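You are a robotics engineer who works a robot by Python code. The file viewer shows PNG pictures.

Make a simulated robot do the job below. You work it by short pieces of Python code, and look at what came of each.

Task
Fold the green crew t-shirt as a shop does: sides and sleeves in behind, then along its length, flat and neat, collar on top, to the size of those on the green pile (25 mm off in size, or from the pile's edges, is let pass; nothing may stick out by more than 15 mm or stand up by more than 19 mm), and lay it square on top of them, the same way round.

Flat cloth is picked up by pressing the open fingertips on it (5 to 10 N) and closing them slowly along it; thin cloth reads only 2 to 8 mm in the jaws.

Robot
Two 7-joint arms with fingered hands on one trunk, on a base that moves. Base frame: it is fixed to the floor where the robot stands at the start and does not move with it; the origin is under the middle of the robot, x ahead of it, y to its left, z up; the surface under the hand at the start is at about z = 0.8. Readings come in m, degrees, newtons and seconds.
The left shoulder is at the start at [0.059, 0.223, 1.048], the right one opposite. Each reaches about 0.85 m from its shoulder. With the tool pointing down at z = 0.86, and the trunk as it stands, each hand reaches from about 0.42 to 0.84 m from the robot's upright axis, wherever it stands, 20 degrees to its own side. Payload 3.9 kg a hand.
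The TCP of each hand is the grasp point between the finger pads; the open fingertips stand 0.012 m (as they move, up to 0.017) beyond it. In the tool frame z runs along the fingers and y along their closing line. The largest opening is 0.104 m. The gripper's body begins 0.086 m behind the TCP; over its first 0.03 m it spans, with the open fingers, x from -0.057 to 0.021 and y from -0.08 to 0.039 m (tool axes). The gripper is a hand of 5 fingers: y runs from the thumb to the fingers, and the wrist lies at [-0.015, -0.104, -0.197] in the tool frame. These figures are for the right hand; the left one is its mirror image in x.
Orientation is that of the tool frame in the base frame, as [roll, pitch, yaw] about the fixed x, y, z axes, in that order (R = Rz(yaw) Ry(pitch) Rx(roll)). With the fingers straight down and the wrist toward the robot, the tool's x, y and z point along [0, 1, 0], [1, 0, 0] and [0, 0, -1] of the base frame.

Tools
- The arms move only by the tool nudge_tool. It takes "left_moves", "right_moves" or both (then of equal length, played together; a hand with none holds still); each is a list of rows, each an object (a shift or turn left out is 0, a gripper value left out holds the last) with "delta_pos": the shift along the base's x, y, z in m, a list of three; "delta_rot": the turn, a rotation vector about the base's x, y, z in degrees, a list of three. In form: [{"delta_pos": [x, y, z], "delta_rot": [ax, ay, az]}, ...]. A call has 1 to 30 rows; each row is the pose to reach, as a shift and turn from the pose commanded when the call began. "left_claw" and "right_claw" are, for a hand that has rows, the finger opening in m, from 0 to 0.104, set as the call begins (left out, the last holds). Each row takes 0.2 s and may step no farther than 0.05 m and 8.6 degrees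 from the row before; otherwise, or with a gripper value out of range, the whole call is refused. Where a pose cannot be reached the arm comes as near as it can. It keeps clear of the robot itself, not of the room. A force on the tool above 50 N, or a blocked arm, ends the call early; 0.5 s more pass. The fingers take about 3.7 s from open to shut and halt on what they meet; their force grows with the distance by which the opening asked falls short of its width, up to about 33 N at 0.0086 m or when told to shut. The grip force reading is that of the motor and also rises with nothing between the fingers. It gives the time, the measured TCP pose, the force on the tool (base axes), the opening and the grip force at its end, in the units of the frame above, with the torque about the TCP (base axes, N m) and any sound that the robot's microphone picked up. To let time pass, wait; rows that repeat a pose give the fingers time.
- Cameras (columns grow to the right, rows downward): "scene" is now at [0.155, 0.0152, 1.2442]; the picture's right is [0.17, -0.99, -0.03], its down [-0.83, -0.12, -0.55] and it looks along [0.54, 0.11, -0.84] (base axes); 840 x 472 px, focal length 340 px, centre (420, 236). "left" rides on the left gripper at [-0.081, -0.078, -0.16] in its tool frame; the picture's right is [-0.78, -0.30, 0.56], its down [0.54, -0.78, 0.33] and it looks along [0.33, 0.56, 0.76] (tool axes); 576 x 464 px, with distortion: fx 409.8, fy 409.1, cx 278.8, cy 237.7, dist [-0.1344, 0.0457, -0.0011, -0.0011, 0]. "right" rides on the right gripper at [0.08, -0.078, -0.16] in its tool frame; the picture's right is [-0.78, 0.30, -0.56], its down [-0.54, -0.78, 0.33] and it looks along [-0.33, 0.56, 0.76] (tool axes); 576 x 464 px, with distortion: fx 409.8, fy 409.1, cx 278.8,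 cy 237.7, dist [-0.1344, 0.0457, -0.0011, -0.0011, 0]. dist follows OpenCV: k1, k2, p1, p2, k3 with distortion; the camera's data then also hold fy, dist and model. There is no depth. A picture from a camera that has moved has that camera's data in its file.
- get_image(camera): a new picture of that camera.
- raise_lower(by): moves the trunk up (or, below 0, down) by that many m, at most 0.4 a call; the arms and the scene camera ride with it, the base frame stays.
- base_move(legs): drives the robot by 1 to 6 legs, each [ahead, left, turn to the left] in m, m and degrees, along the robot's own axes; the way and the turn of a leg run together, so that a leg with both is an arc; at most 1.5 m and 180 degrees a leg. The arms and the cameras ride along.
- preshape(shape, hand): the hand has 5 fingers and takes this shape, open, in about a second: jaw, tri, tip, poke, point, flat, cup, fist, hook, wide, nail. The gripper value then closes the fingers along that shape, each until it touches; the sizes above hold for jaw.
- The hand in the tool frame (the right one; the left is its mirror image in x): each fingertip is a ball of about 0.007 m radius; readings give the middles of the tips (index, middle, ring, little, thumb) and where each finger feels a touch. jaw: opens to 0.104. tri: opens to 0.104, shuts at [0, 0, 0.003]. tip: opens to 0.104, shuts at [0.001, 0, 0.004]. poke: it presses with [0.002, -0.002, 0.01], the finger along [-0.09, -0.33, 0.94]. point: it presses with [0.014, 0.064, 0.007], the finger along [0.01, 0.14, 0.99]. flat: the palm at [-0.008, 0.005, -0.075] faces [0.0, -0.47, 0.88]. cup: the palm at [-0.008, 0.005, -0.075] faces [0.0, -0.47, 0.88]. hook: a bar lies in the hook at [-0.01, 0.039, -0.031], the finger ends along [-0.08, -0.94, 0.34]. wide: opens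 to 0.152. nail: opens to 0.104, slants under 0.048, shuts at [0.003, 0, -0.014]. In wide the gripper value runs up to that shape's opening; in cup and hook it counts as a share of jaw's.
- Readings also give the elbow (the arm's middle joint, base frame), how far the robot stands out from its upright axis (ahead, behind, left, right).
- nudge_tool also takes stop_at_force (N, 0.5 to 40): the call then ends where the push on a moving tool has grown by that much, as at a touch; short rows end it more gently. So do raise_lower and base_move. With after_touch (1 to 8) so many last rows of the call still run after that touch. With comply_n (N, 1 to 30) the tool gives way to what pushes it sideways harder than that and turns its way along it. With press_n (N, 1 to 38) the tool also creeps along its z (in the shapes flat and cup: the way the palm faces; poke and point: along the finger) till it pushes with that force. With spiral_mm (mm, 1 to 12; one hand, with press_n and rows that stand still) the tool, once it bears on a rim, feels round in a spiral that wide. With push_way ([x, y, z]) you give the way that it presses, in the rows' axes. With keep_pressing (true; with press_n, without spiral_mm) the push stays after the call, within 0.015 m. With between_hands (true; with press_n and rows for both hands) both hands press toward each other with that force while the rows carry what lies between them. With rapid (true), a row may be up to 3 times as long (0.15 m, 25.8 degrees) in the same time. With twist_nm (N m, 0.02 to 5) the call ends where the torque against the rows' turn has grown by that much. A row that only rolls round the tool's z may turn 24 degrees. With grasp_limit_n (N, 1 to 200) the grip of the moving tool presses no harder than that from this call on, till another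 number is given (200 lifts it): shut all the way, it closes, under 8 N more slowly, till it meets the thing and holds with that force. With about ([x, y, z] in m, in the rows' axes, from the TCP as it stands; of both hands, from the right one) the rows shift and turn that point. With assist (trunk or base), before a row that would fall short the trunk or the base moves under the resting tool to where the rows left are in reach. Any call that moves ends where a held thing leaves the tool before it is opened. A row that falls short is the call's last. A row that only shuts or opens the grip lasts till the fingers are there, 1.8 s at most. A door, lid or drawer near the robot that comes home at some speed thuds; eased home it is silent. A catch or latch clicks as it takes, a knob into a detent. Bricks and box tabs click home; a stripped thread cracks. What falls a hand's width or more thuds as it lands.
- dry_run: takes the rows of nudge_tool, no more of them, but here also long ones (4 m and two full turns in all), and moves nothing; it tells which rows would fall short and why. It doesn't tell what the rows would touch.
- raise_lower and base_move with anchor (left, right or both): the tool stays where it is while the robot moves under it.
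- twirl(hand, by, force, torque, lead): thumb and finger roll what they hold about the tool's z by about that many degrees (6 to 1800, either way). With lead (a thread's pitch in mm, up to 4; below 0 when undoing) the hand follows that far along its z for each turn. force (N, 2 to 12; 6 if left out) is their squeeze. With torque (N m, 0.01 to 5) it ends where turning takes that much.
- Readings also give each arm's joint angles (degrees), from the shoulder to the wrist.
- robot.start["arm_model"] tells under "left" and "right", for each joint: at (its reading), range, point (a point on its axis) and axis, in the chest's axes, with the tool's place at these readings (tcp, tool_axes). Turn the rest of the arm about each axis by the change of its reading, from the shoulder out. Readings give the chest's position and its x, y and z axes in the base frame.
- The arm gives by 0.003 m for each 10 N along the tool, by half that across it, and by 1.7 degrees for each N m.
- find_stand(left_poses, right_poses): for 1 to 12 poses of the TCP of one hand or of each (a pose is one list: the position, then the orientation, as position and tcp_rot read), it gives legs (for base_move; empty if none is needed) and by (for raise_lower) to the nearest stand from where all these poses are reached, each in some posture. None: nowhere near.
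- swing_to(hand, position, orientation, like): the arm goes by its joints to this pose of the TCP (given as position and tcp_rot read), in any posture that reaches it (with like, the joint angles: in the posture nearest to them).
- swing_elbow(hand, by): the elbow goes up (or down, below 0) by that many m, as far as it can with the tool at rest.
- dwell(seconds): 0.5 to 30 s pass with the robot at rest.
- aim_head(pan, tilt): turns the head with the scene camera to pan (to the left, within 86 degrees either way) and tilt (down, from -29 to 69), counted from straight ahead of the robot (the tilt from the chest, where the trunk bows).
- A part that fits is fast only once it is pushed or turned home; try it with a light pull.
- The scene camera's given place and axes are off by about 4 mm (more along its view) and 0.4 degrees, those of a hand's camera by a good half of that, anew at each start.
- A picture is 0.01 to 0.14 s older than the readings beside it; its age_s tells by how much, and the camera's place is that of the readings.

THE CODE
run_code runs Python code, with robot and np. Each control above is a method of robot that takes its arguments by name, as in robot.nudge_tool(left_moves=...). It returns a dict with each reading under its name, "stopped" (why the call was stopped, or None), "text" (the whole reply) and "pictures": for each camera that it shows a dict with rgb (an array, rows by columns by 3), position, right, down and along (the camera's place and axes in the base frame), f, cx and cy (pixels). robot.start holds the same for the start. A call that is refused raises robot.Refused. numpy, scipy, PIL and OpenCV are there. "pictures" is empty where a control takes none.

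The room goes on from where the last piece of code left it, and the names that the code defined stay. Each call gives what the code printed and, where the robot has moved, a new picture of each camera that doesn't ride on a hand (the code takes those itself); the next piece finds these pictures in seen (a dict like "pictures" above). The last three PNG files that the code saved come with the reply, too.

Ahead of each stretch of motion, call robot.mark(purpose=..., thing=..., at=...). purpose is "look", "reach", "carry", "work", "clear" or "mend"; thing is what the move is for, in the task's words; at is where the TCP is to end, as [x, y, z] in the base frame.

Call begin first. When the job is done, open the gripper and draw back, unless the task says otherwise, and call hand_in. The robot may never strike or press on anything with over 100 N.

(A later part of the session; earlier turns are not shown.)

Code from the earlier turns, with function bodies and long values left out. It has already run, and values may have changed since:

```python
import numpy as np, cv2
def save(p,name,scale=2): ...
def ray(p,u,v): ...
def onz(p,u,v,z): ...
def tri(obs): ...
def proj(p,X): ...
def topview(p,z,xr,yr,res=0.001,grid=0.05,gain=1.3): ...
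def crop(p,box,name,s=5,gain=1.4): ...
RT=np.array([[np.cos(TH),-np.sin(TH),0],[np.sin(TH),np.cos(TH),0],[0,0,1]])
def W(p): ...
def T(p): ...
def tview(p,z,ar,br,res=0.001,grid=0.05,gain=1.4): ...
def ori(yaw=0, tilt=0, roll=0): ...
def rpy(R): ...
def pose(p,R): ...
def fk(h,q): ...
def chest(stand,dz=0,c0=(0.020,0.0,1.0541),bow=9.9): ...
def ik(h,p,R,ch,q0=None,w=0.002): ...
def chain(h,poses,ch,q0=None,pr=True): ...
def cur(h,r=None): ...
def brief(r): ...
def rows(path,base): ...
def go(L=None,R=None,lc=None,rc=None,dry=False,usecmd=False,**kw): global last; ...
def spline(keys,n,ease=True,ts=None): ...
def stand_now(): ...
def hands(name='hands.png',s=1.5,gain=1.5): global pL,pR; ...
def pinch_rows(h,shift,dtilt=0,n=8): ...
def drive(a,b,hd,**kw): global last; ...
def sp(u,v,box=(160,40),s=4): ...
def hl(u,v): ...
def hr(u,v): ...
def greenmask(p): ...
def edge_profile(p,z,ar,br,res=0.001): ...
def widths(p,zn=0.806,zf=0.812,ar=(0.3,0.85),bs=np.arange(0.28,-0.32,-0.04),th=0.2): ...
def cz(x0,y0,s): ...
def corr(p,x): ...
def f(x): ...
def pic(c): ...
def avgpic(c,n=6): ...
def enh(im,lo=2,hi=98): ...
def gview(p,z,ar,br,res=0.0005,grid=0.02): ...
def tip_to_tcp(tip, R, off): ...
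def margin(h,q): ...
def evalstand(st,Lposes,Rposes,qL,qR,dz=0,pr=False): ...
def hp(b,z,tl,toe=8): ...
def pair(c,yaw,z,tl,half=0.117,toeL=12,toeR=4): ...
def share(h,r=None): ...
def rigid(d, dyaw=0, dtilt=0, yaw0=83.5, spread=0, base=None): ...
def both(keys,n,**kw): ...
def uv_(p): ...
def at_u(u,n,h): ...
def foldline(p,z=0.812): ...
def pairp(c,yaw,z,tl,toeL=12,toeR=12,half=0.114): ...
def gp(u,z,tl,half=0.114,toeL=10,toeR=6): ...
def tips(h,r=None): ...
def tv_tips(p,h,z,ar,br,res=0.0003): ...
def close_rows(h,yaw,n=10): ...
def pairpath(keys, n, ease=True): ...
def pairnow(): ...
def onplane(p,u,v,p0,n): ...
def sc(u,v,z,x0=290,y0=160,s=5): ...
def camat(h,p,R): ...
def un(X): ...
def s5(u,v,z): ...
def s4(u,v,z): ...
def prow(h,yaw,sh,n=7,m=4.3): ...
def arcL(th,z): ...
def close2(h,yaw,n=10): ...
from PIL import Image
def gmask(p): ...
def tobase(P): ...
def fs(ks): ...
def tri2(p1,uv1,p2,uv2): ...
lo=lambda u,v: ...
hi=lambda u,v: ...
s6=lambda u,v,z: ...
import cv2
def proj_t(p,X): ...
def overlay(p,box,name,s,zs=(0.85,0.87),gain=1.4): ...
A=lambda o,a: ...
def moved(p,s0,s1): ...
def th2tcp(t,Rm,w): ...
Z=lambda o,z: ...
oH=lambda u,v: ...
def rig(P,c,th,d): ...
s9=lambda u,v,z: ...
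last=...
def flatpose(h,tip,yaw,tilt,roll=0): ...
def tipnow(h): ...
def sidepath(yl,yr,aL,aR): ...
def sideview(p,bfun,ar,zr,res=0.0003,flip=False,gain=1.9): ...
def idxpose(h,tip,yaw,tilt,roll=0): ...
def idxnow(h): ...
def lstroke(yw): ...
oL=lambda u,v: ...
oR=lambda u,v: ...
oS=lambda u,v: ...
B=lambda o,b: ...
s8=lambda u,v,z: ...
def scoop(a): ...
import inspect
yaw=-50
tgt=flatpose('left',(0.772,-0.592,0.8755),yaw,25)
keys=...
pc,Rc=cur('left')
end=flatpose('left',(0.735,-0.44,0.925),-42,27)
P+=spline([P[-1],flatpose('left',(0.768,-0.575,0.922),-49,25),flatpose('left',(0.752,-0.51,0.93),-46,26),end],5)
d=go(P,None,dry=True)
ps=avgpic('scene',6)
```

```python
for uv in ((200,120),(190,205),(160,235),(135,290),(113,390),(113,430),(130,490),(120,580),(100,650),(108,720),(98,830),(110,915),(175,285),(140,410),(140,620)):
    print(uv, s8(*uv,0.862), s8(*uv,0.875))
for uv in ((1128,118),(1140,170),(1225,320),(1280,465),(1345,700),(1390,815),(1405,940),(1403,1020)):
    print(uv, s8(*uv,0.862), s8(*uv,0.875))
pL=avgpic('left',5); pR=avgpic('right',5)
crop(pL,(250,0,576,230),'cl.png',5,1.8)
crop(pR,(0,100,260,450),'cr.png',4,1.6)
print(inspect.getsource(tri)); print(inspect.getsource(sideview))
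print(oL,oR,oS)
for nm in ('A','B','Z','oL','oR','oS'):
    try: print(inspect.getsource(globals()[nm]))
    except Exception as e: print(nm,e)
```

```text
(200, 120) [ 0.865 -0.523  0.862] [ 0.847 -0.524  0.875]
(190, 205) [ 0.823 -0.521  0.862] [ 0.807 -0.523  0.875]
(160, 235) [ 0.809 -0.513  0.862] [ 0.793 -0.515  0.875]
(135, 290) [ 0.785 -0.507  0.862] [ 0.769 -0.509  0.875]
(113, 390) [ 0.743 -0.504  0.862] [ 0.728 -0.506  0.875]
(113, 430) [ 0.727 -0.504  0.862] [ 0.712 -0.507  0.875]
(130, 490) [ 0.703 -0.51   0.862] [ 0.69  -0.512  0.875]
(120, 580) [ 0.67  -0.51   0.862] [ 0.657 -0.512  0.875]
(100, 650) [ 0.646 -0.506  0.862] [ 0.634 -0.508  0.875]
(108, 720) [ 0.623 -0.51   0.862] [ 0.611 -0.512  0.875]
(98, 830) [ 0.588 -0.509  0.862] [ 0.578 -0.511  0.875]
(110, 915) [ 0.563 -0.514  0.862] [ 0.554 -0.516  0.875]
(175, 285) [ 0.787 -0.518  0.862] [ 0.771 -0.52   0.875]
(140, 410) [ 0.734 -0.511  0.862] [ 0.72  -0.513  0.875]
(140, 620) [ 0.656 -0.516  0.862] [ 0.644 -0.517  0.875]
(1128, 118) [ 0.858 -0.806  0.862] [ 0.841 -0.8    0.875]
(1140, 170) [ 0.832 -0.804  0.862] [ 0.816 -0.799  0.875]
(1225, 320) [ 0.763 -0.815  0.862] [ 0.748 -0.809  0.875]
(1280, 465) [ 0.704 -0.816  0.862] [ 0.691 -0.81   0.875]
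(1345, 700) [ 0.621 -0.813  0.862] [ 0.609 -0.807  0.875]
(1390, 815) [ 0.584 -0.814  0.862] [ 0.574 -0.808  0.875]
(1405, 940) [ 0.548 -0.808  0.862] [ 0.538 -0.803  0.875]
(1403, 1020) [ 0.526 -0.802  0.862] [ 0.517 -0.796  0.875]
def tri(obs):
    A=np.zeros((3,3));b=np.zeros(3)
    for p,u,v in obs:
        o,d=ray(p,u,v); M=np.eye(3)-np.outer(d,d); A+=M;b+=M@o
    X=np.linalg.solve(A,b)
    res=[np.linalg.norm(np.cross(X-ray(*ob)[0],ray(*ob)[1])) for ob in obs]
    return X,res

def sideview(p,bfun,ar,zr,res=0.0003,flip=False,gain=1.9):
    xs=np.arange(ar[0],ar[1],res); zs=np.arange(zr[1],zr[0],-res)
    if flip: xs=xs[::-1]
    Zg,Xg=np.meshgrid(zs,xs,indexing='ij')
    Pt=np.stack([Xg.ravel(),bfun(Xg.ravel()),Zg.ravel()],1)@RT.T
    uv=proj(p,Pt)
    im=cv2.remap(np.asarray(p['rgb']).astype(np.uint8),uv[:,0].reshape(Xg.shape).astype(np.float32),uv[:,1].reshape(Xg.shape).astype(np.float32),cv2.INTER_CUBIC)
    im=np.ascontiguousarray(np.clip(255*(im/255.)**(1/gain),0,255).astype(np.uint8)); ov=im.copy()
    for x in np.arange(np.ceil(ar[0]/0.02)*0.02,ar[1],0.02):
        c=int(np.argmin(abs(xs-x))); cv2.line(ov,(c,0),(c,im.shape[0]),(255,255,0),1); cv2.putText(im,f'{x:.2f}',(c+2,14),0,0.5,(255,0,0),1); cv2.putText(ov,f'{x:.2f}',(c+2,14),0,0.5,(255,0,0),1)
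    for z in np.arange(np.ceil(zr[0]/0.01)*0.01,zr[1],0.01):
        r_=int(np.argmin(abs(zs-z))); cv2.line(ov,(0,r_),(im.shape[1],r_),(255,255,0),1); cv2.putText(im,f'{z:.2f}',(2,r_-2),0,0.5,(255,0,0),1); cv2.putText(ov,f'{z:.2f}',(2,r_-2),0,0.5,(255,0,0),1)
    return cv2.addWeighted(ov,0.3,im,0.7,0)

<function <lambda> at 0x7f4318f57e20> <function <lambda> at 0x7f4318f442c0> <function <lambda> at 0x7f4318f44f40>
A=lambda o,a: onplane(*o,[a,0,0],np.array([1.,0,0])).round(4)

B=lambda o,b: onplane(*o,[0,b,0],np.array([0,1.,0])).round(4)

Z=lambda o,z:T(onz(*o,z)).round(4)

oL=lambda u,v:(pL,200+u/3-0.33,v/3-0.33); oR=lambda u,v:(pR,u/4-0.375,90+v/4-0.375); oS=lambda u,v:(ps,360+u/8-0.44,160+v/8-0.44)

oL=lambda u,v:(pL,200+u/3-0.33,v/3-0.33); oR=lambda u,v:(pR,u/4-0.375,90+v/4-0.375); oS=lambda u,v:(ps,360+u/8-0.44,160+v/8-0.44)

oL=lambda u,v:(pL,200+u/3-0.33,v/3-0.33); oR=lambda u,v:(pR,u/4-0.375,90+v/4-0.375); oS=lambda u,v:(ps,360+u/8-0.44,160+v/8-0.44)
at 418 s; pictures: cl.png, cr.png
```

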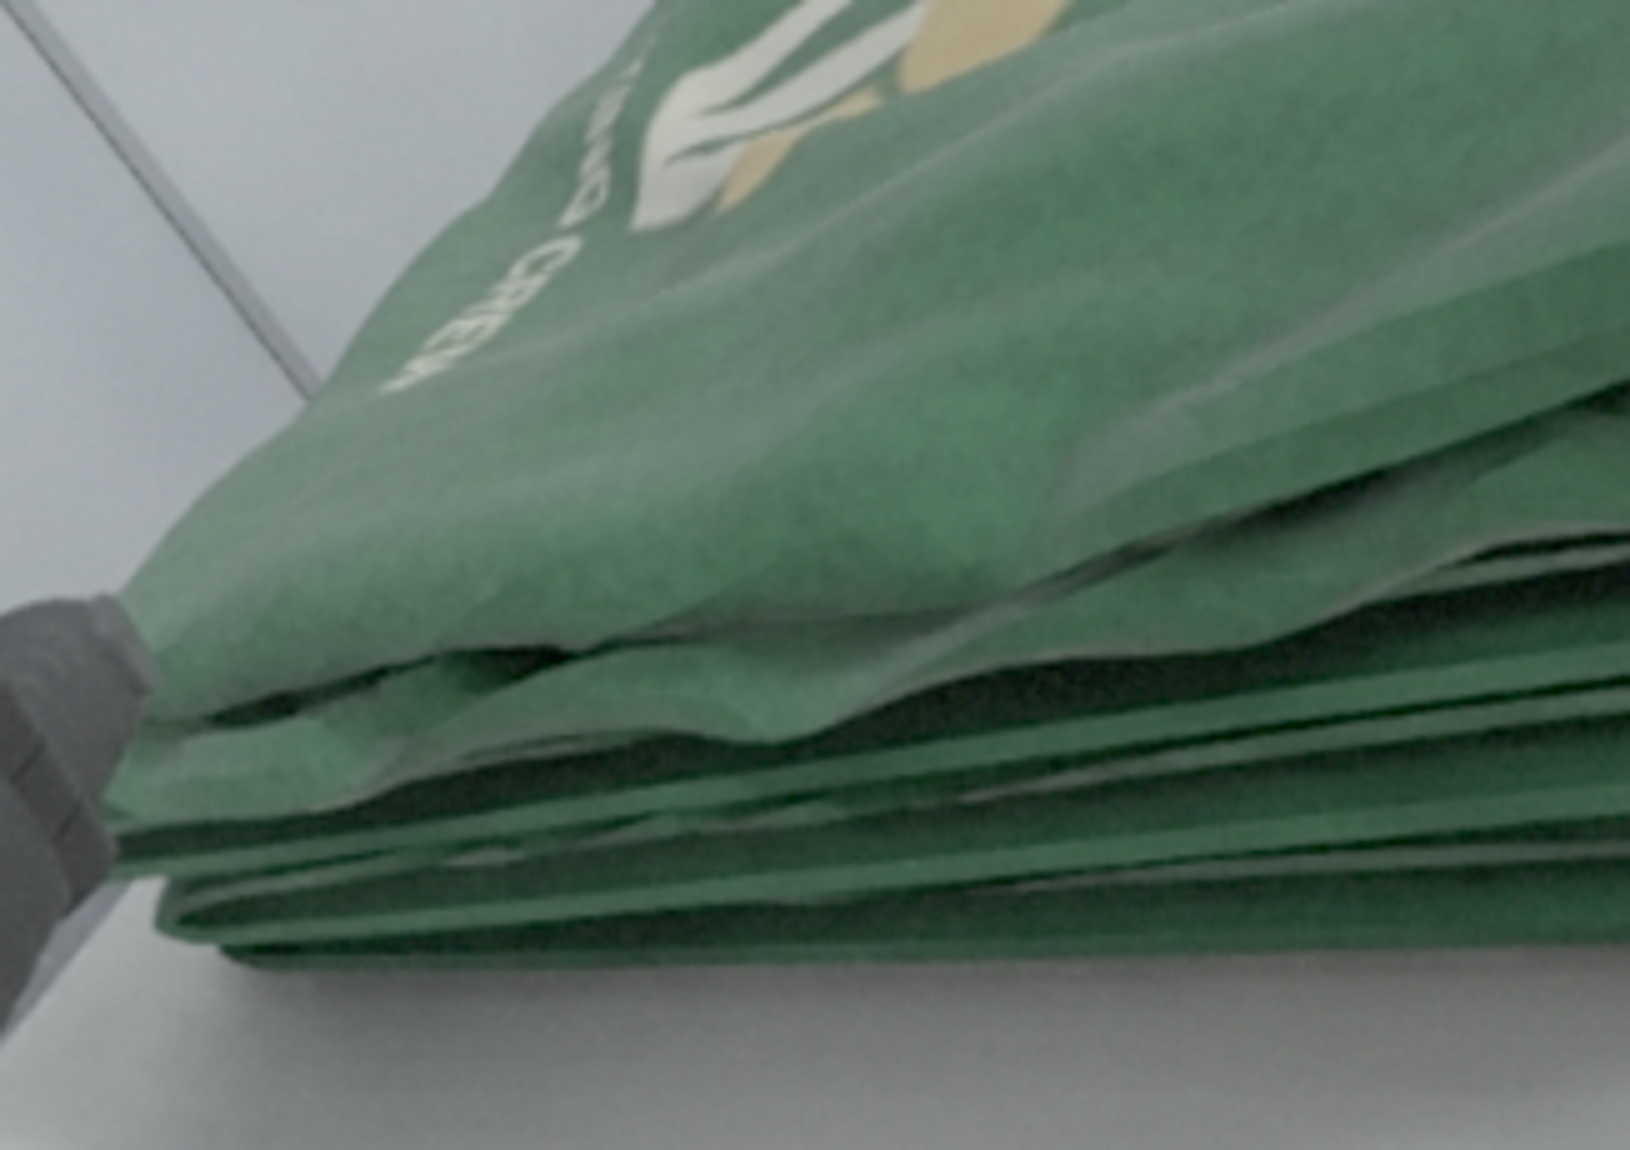

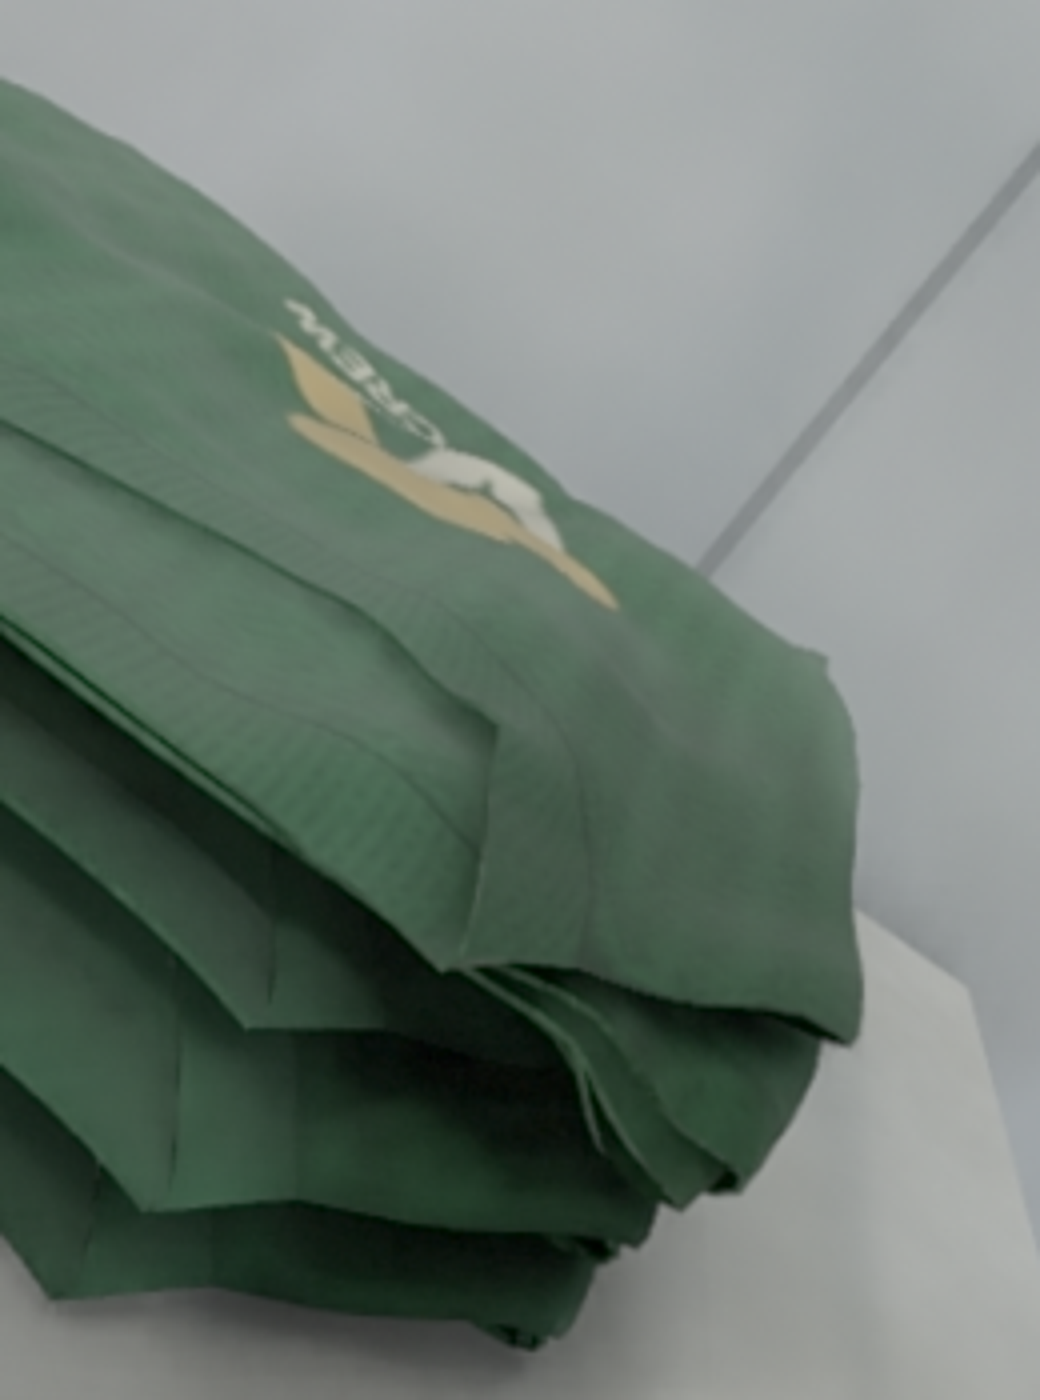

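```python
cR=lambda u,v:(pR,u/4-0.375,100+v/4-0.375); cL=lambda u,v:(pL,250+u/5-0.4,v/5-0.4)
print('cams',T(ps['position']).round(3),T(pL['position']).round(3),T(pR['position']).round(3))
# draw scene rays of right-edge points in right cam
im=np.array(Image.open('cr.png').convert('RGB'))
for uv,c in zip(((1128,118),(1140,170),(1225,320),(1280,465),(1345,700),(1390,815),(1405,935)),((255,0,0),(255,128,0),(255,255,0),(0,255,255),(0,0,255),(255,0,255),(255,255,255))):
    for z in np.arange(0.86,0.9001,0.005):
        X=T(onz(*oS(*uv),z)); q=proj_t(pR,X); q=np.ravel(q)
        x=int((q[0]+0.375)*4); y=int((q[1]-100+0.375)*4)
        cv2.circle(im,(x,y),4 if abs(z-0.88)<1e-6 else 2,c,-1)
Image.fromarray(im[560:1260,600:1040]).resize((880,1400),Image.BICUBIC).save('cr2.png')
im=np.array(Image.open('cl.png').convert('RGB'))
for uv,c in zip(((160,235),(135,290),(113,390),(113,430),(130,490),(100,650),(98,830)),((255,0,0),(255,128,0),(255,255,0),(0,255,255),(0,0,255),(255,0,255),(255,255,255))):
    for z in np.arange(0.85,0.8801,0.005):
        X=T(onz(*oS(*uv),z)); q=np.ravel(proj_t(pL,X))
        x=int((q[0]-250+0.4)*5); y=int((q[1]+0.4)*5)
        cv2.circle(im,(x,y),5 if abs(z-0.86)<1e-6 else 2,c,-1)
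Image.fromarray(im).save('cl2.png')
```

```text
cams [ 0.184 -0.584  1.363] [ 0.504 -0.355  0.967] [ 0.288 -0.744  0.956]
at 418 s; pictures: cr2.png, cl2.png
```

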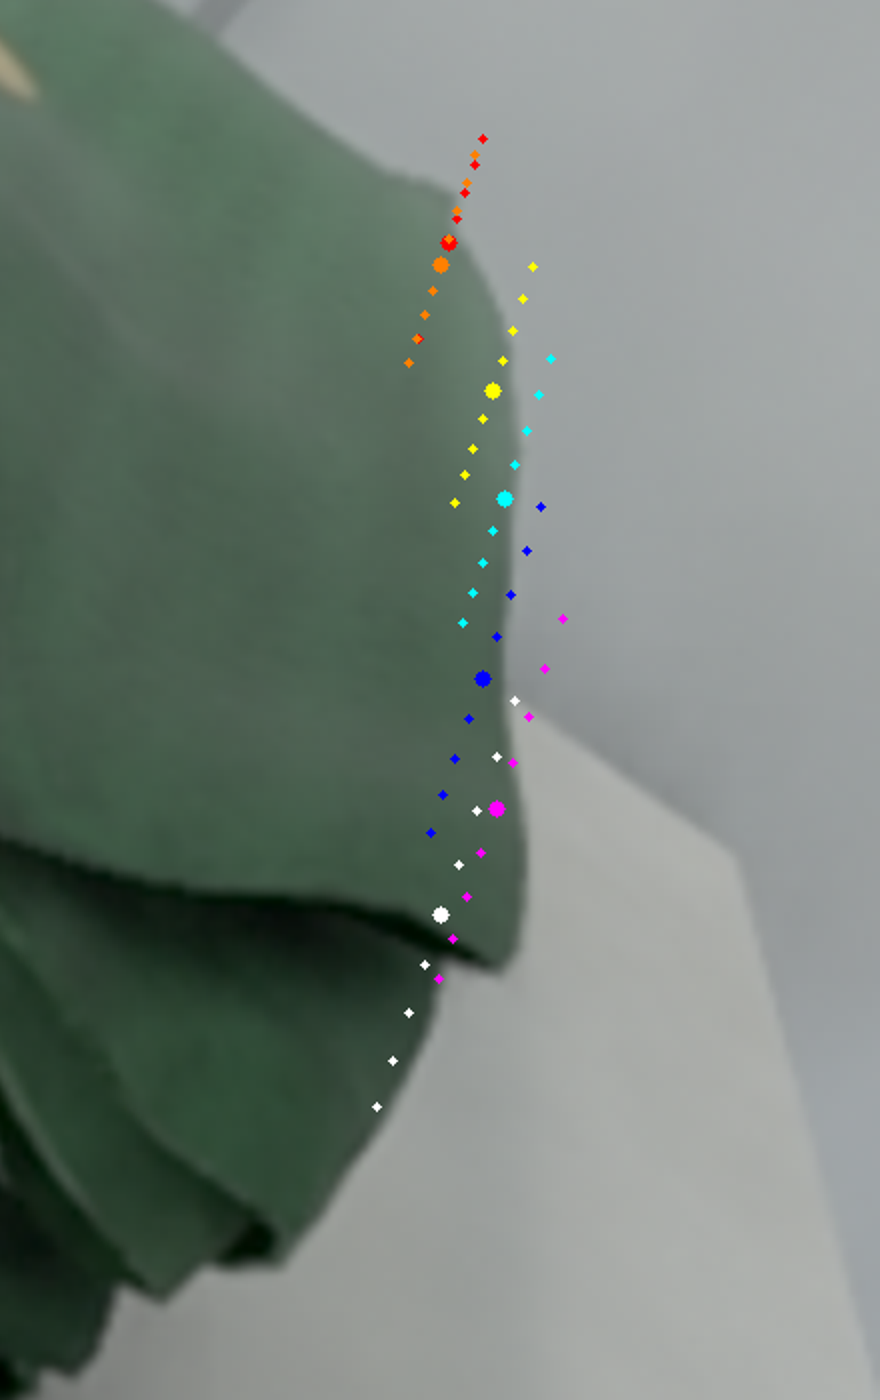

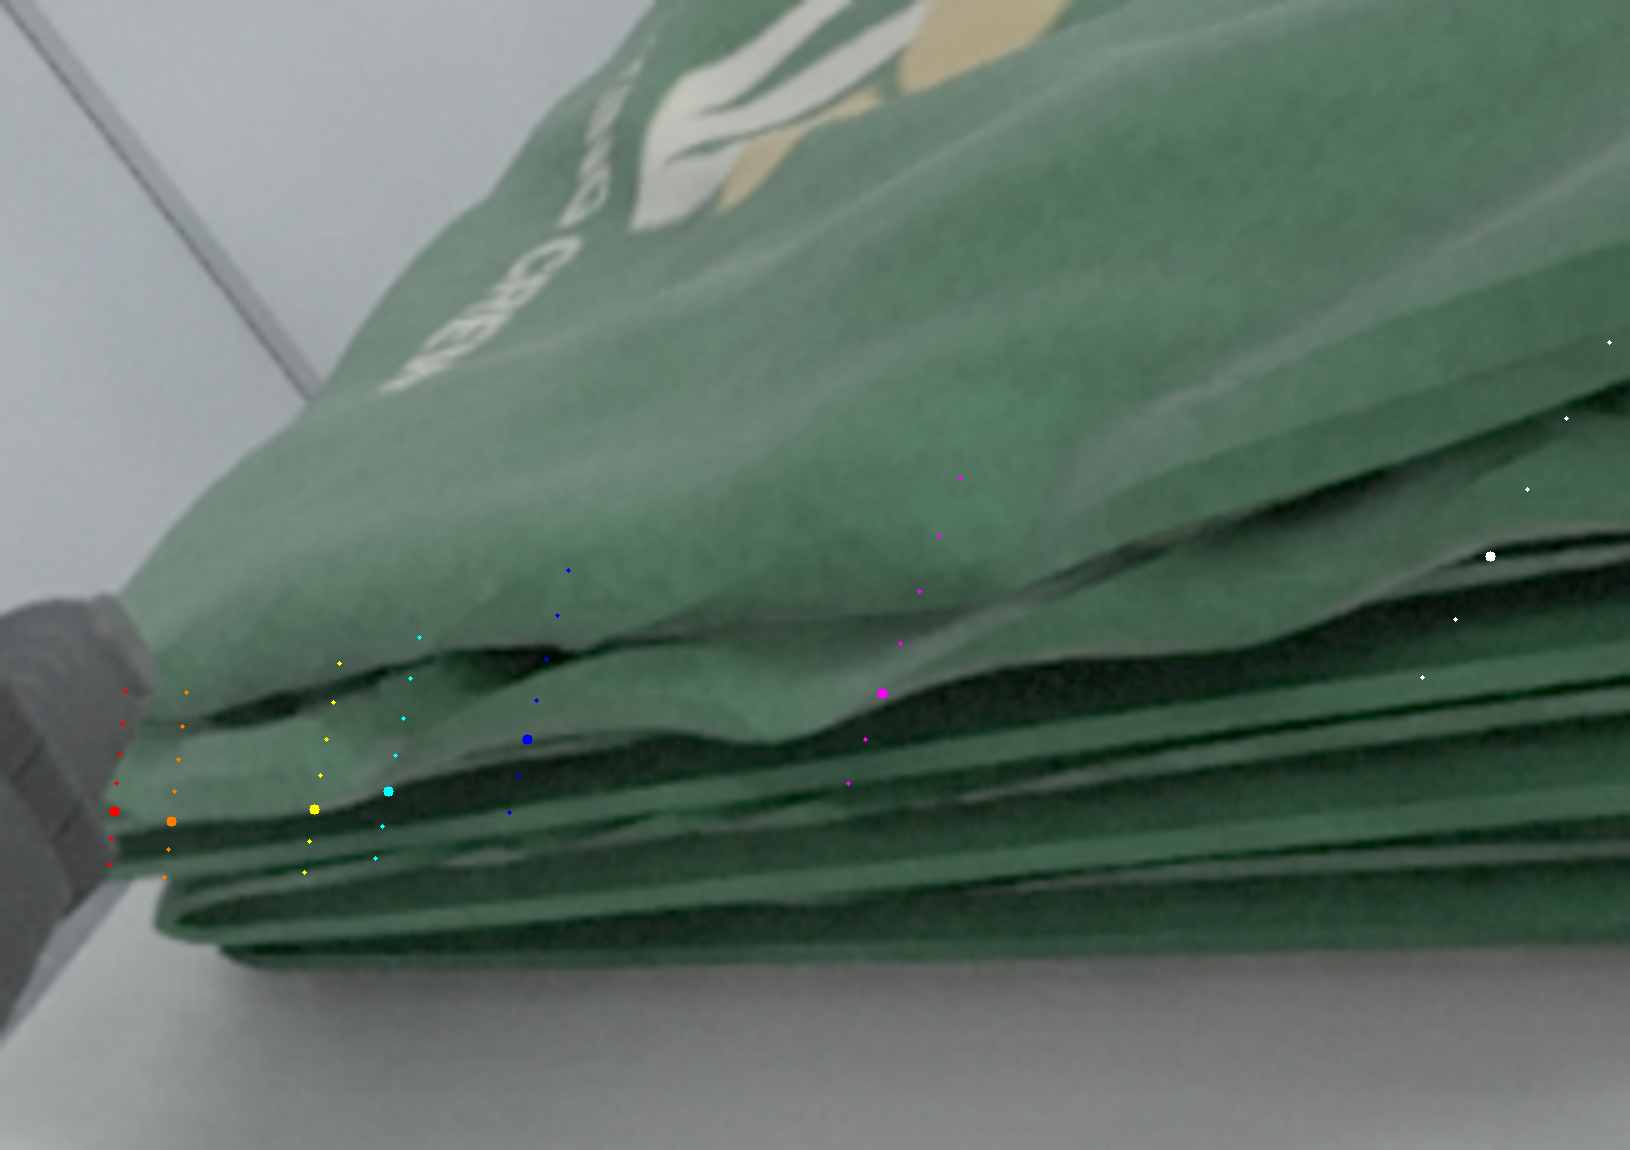

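```python
def info(h,p,Rm):
    sx=1 if h=='right' else -1
    print(' tips',np.array([p+T(Rm@np.array(t)) for t in last[h+'_fingertips']]).round(3).tolist())
    print(' palm',(p+T(Rm@np.array([-0.008*sx,0.005,-0.075]))).round(3),'cam',(p+T(Rm@np.array([0.08*sx,-0.078,-0.16]))).round(3),'wrist',(p+T(Rm@np.array([-0.015*sx,-0.104,-0.197]))).round(3))
pc,Rc=cur('right'); info('right',pc,Rc); print(T(last['right_elbow']))
def fakecam(h,p,Rm,base):
    pcur,Rcur=cur(h); D=Rm@Rcur.T; q=dict(base)
    q['position']=W(p)+D@(np.array(base['position'])-W(pcur))
    for k in ('right','down','along'): q[k]=D@np.array(base[k])
    return q
for pos,y,t,ro in (((0.43,-0.80,0.872),25,54,-8),((0.44,-0.81,0.872),25,54,-8),((0.44,-0.82,0.875),28,56,-8),((0.45,-0.83,0.875),30,56,-8)):
    Rm=ori(y,t,ro); print(pos,y,t); info('right',np.array(pos),Rm)
    q=fakecam('right',np.array(pos),Rm,pR)
    print([np.ravel(proj_t(q,X)).round(0).tolist() for X in ((0.56,-0.51,0.875),(0.73,-0.504,0.86),(0.75,-0.57,0.89),(0.57,-0.805,0.88),(0.85,-0.8,0.885))])
    d=robot.dry_run(right_moves=rows(spline([(pc,Rc),(np.array(pos),Rm)],4),(pc,Rc))); print(d['text'].split('\n')[0])
```

```text
tips [[0.507, -0.775, 1.024], [0.52, -0.796, 1.032], [0.514, -0.819, 1.028], [0.496, -0.845, 1.018], [0.462, -0.755, 1.003]]
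 palm [ 0.417 -0.812  0.981] cam [ 0.288 -0.745  0.956] wrist [ 0.258 -0.846  0.964]
[ 0.216  -1.1091  1.109 ]
(0.43, -0.8, 0.872) 25 54
 tips [[0.458, -0.77, 0.963], [0.475, -0.789, 0.971], [0.473, -0.812, 0.967], [0.459, -0.841, 0.957], [0.411, -0.758, 0.942]]
 palm [ 0.376 -0.822  0.92 ] cam [ 0.238 -0.778  0.895] wrist [ 0.225 -0.882  0.904]
[[-20.0, 47.0], [67.0, 122.0], [133.0, 142.0], [280.0, 280.0], [273.0, 258.0]]
every row is in reach
(0.44, -0.81, 0.872) 25 54
 tips [[0.468, -0.78, 0.963], [0.485, -0.799, 0.971], [0.483, -0.822, 0.967], [0.469, -0.851, 0.957], [0.421, -0.768, 0.942]]
 palm [ 0.386 -0.832  0.92 ] cam [ 0.248 -0.788  0.895] wrist [ 0.235 -0.892  0.904]
[[-40.0, 32.0], [57.0, 114.0], [124.0, 135.0], [271.0, 273.0], [268.0, 254.0]]
every row is in reach
(0.44, -0.82, 0.875) 28 56
 tips [[0.464, -0.79, 0.968], [0.481, -0.808, 0.975], [0.481, -0.831, 0.972], [0.468, -0.861, 0.961], [0.417, -0.78, 0.945]]
 palm [ 0.386 -0.846  0.921] cam [ 0.246 -0.808  0.893] wrist [ 0.238 -0.913  0.899]
[[-38.0, 52.0], [58.0, 132.0], [123.0, 151.0], [262.0, 277.0], [267.0, 268.0]]
every row is in reach
(0.45, -0.83, 0.875) 30 56
 tips [[0.473, -0.799, 0.968], [0.49, -0.817, 0.975], [0.491, -0.84, 0.972], [0.48, -0.87, 0.961], [0.425, -0.791, 0.945]]
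 palm [ 0.397 -0.858  0.921] cam [ 0.256 -0.825  0.893] wrist [ 0.252 -0.93   0.899]
[[-42.0, 48.0], [58.0, 133.0], [123.0, 151.0], [256.0, 273.0], [269.0, 269.0]]
every row is in reach
at 418 s; pictures: scene
```

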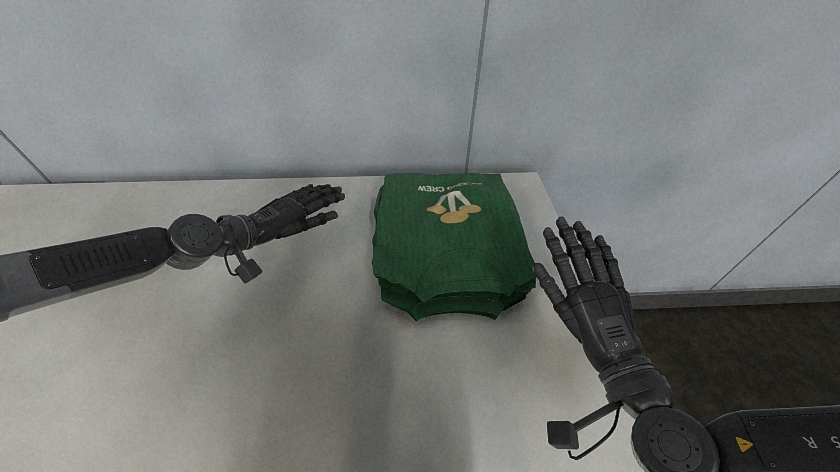

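```python
pos=np.array((0.44,-0.82,0.875)); Rm=ori(28,56,-8)
robot.mark(purpose="clear",thing="green crew t-shirt (draw back level with its top)",at=list(W(pos)))
pc,Rc=cur('right')
r=go(None,spline([(pc,Rc),(pos,Rm)],4))
pR=avgpic('right',6); cR0=T(pR['position']); print(cR0)
def frontview(p,a,br,zr,res=0.0002,gain=1.7):
    bs=np.arange(br[0],br[1],-res); zs=np.arange(zr[1],zr[0],-res)
    Zg,Bg=np.meshgrid(zs,bs,indexing='ij')
    Pt=np.stack([np.full(Zg.size,a),Bg.ravel(),Zg.ravel()],1)@RT.T
    uv=proj(p,Pt)
    im=cv2.remap(np.asarray(p['rgb']).astype(np.uint8),uv[:,0].reshape(Zg.shape).astype(np.float32),uv[:,1].reshape(Zg.shape).astype(np.float32),cv2.INTER_CUBIC)
    im=np.ascontiguousarray(np.clip(255*(im/255.)**(1/gain),0,255).astype(np.uint8)); ov=im.copy()
    for b in np.arange(np.floor(br[0]/0.02)*0.02,br[1],-0.02):
        c=int(np.argmin(abs(bs-b))); cv2.line(ov,(c,0),(c,im.shape[0]),(255,255,0),1)
        for x in (im,ov): cv2.putText(x,f'{b:.2f}',(c+2,14),0,0.5,(255,0,0),1)
    for z in np.arange(np.ceil(zr[0]/0.01)*0.01,zr[1],0.01):
        r_=int(np.argmin(abs(zs-z))); cv2.line(ov,(0,r_),(im.shape[1],r_),(255,255,0),1)
        for x in (im,ov): cv2.putText(x,f'{z:.2f}',(2,r_-2),0,0.5,(255,0,0),1)
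    return cv2.addWeighted(ov,0.3,im,0.7,0)
Image.fromarray(frontview(pR,0.72,(-0.42,-0.84),(0.75,0.92),res=0.00025)).save('fv.png')
crop(pR,(0,60,330,420),'cr.png',4,1.6)
```

```text
This start cannot go on; call hand_in.
```

Request:
hand_in()

```text
Handed in.
```

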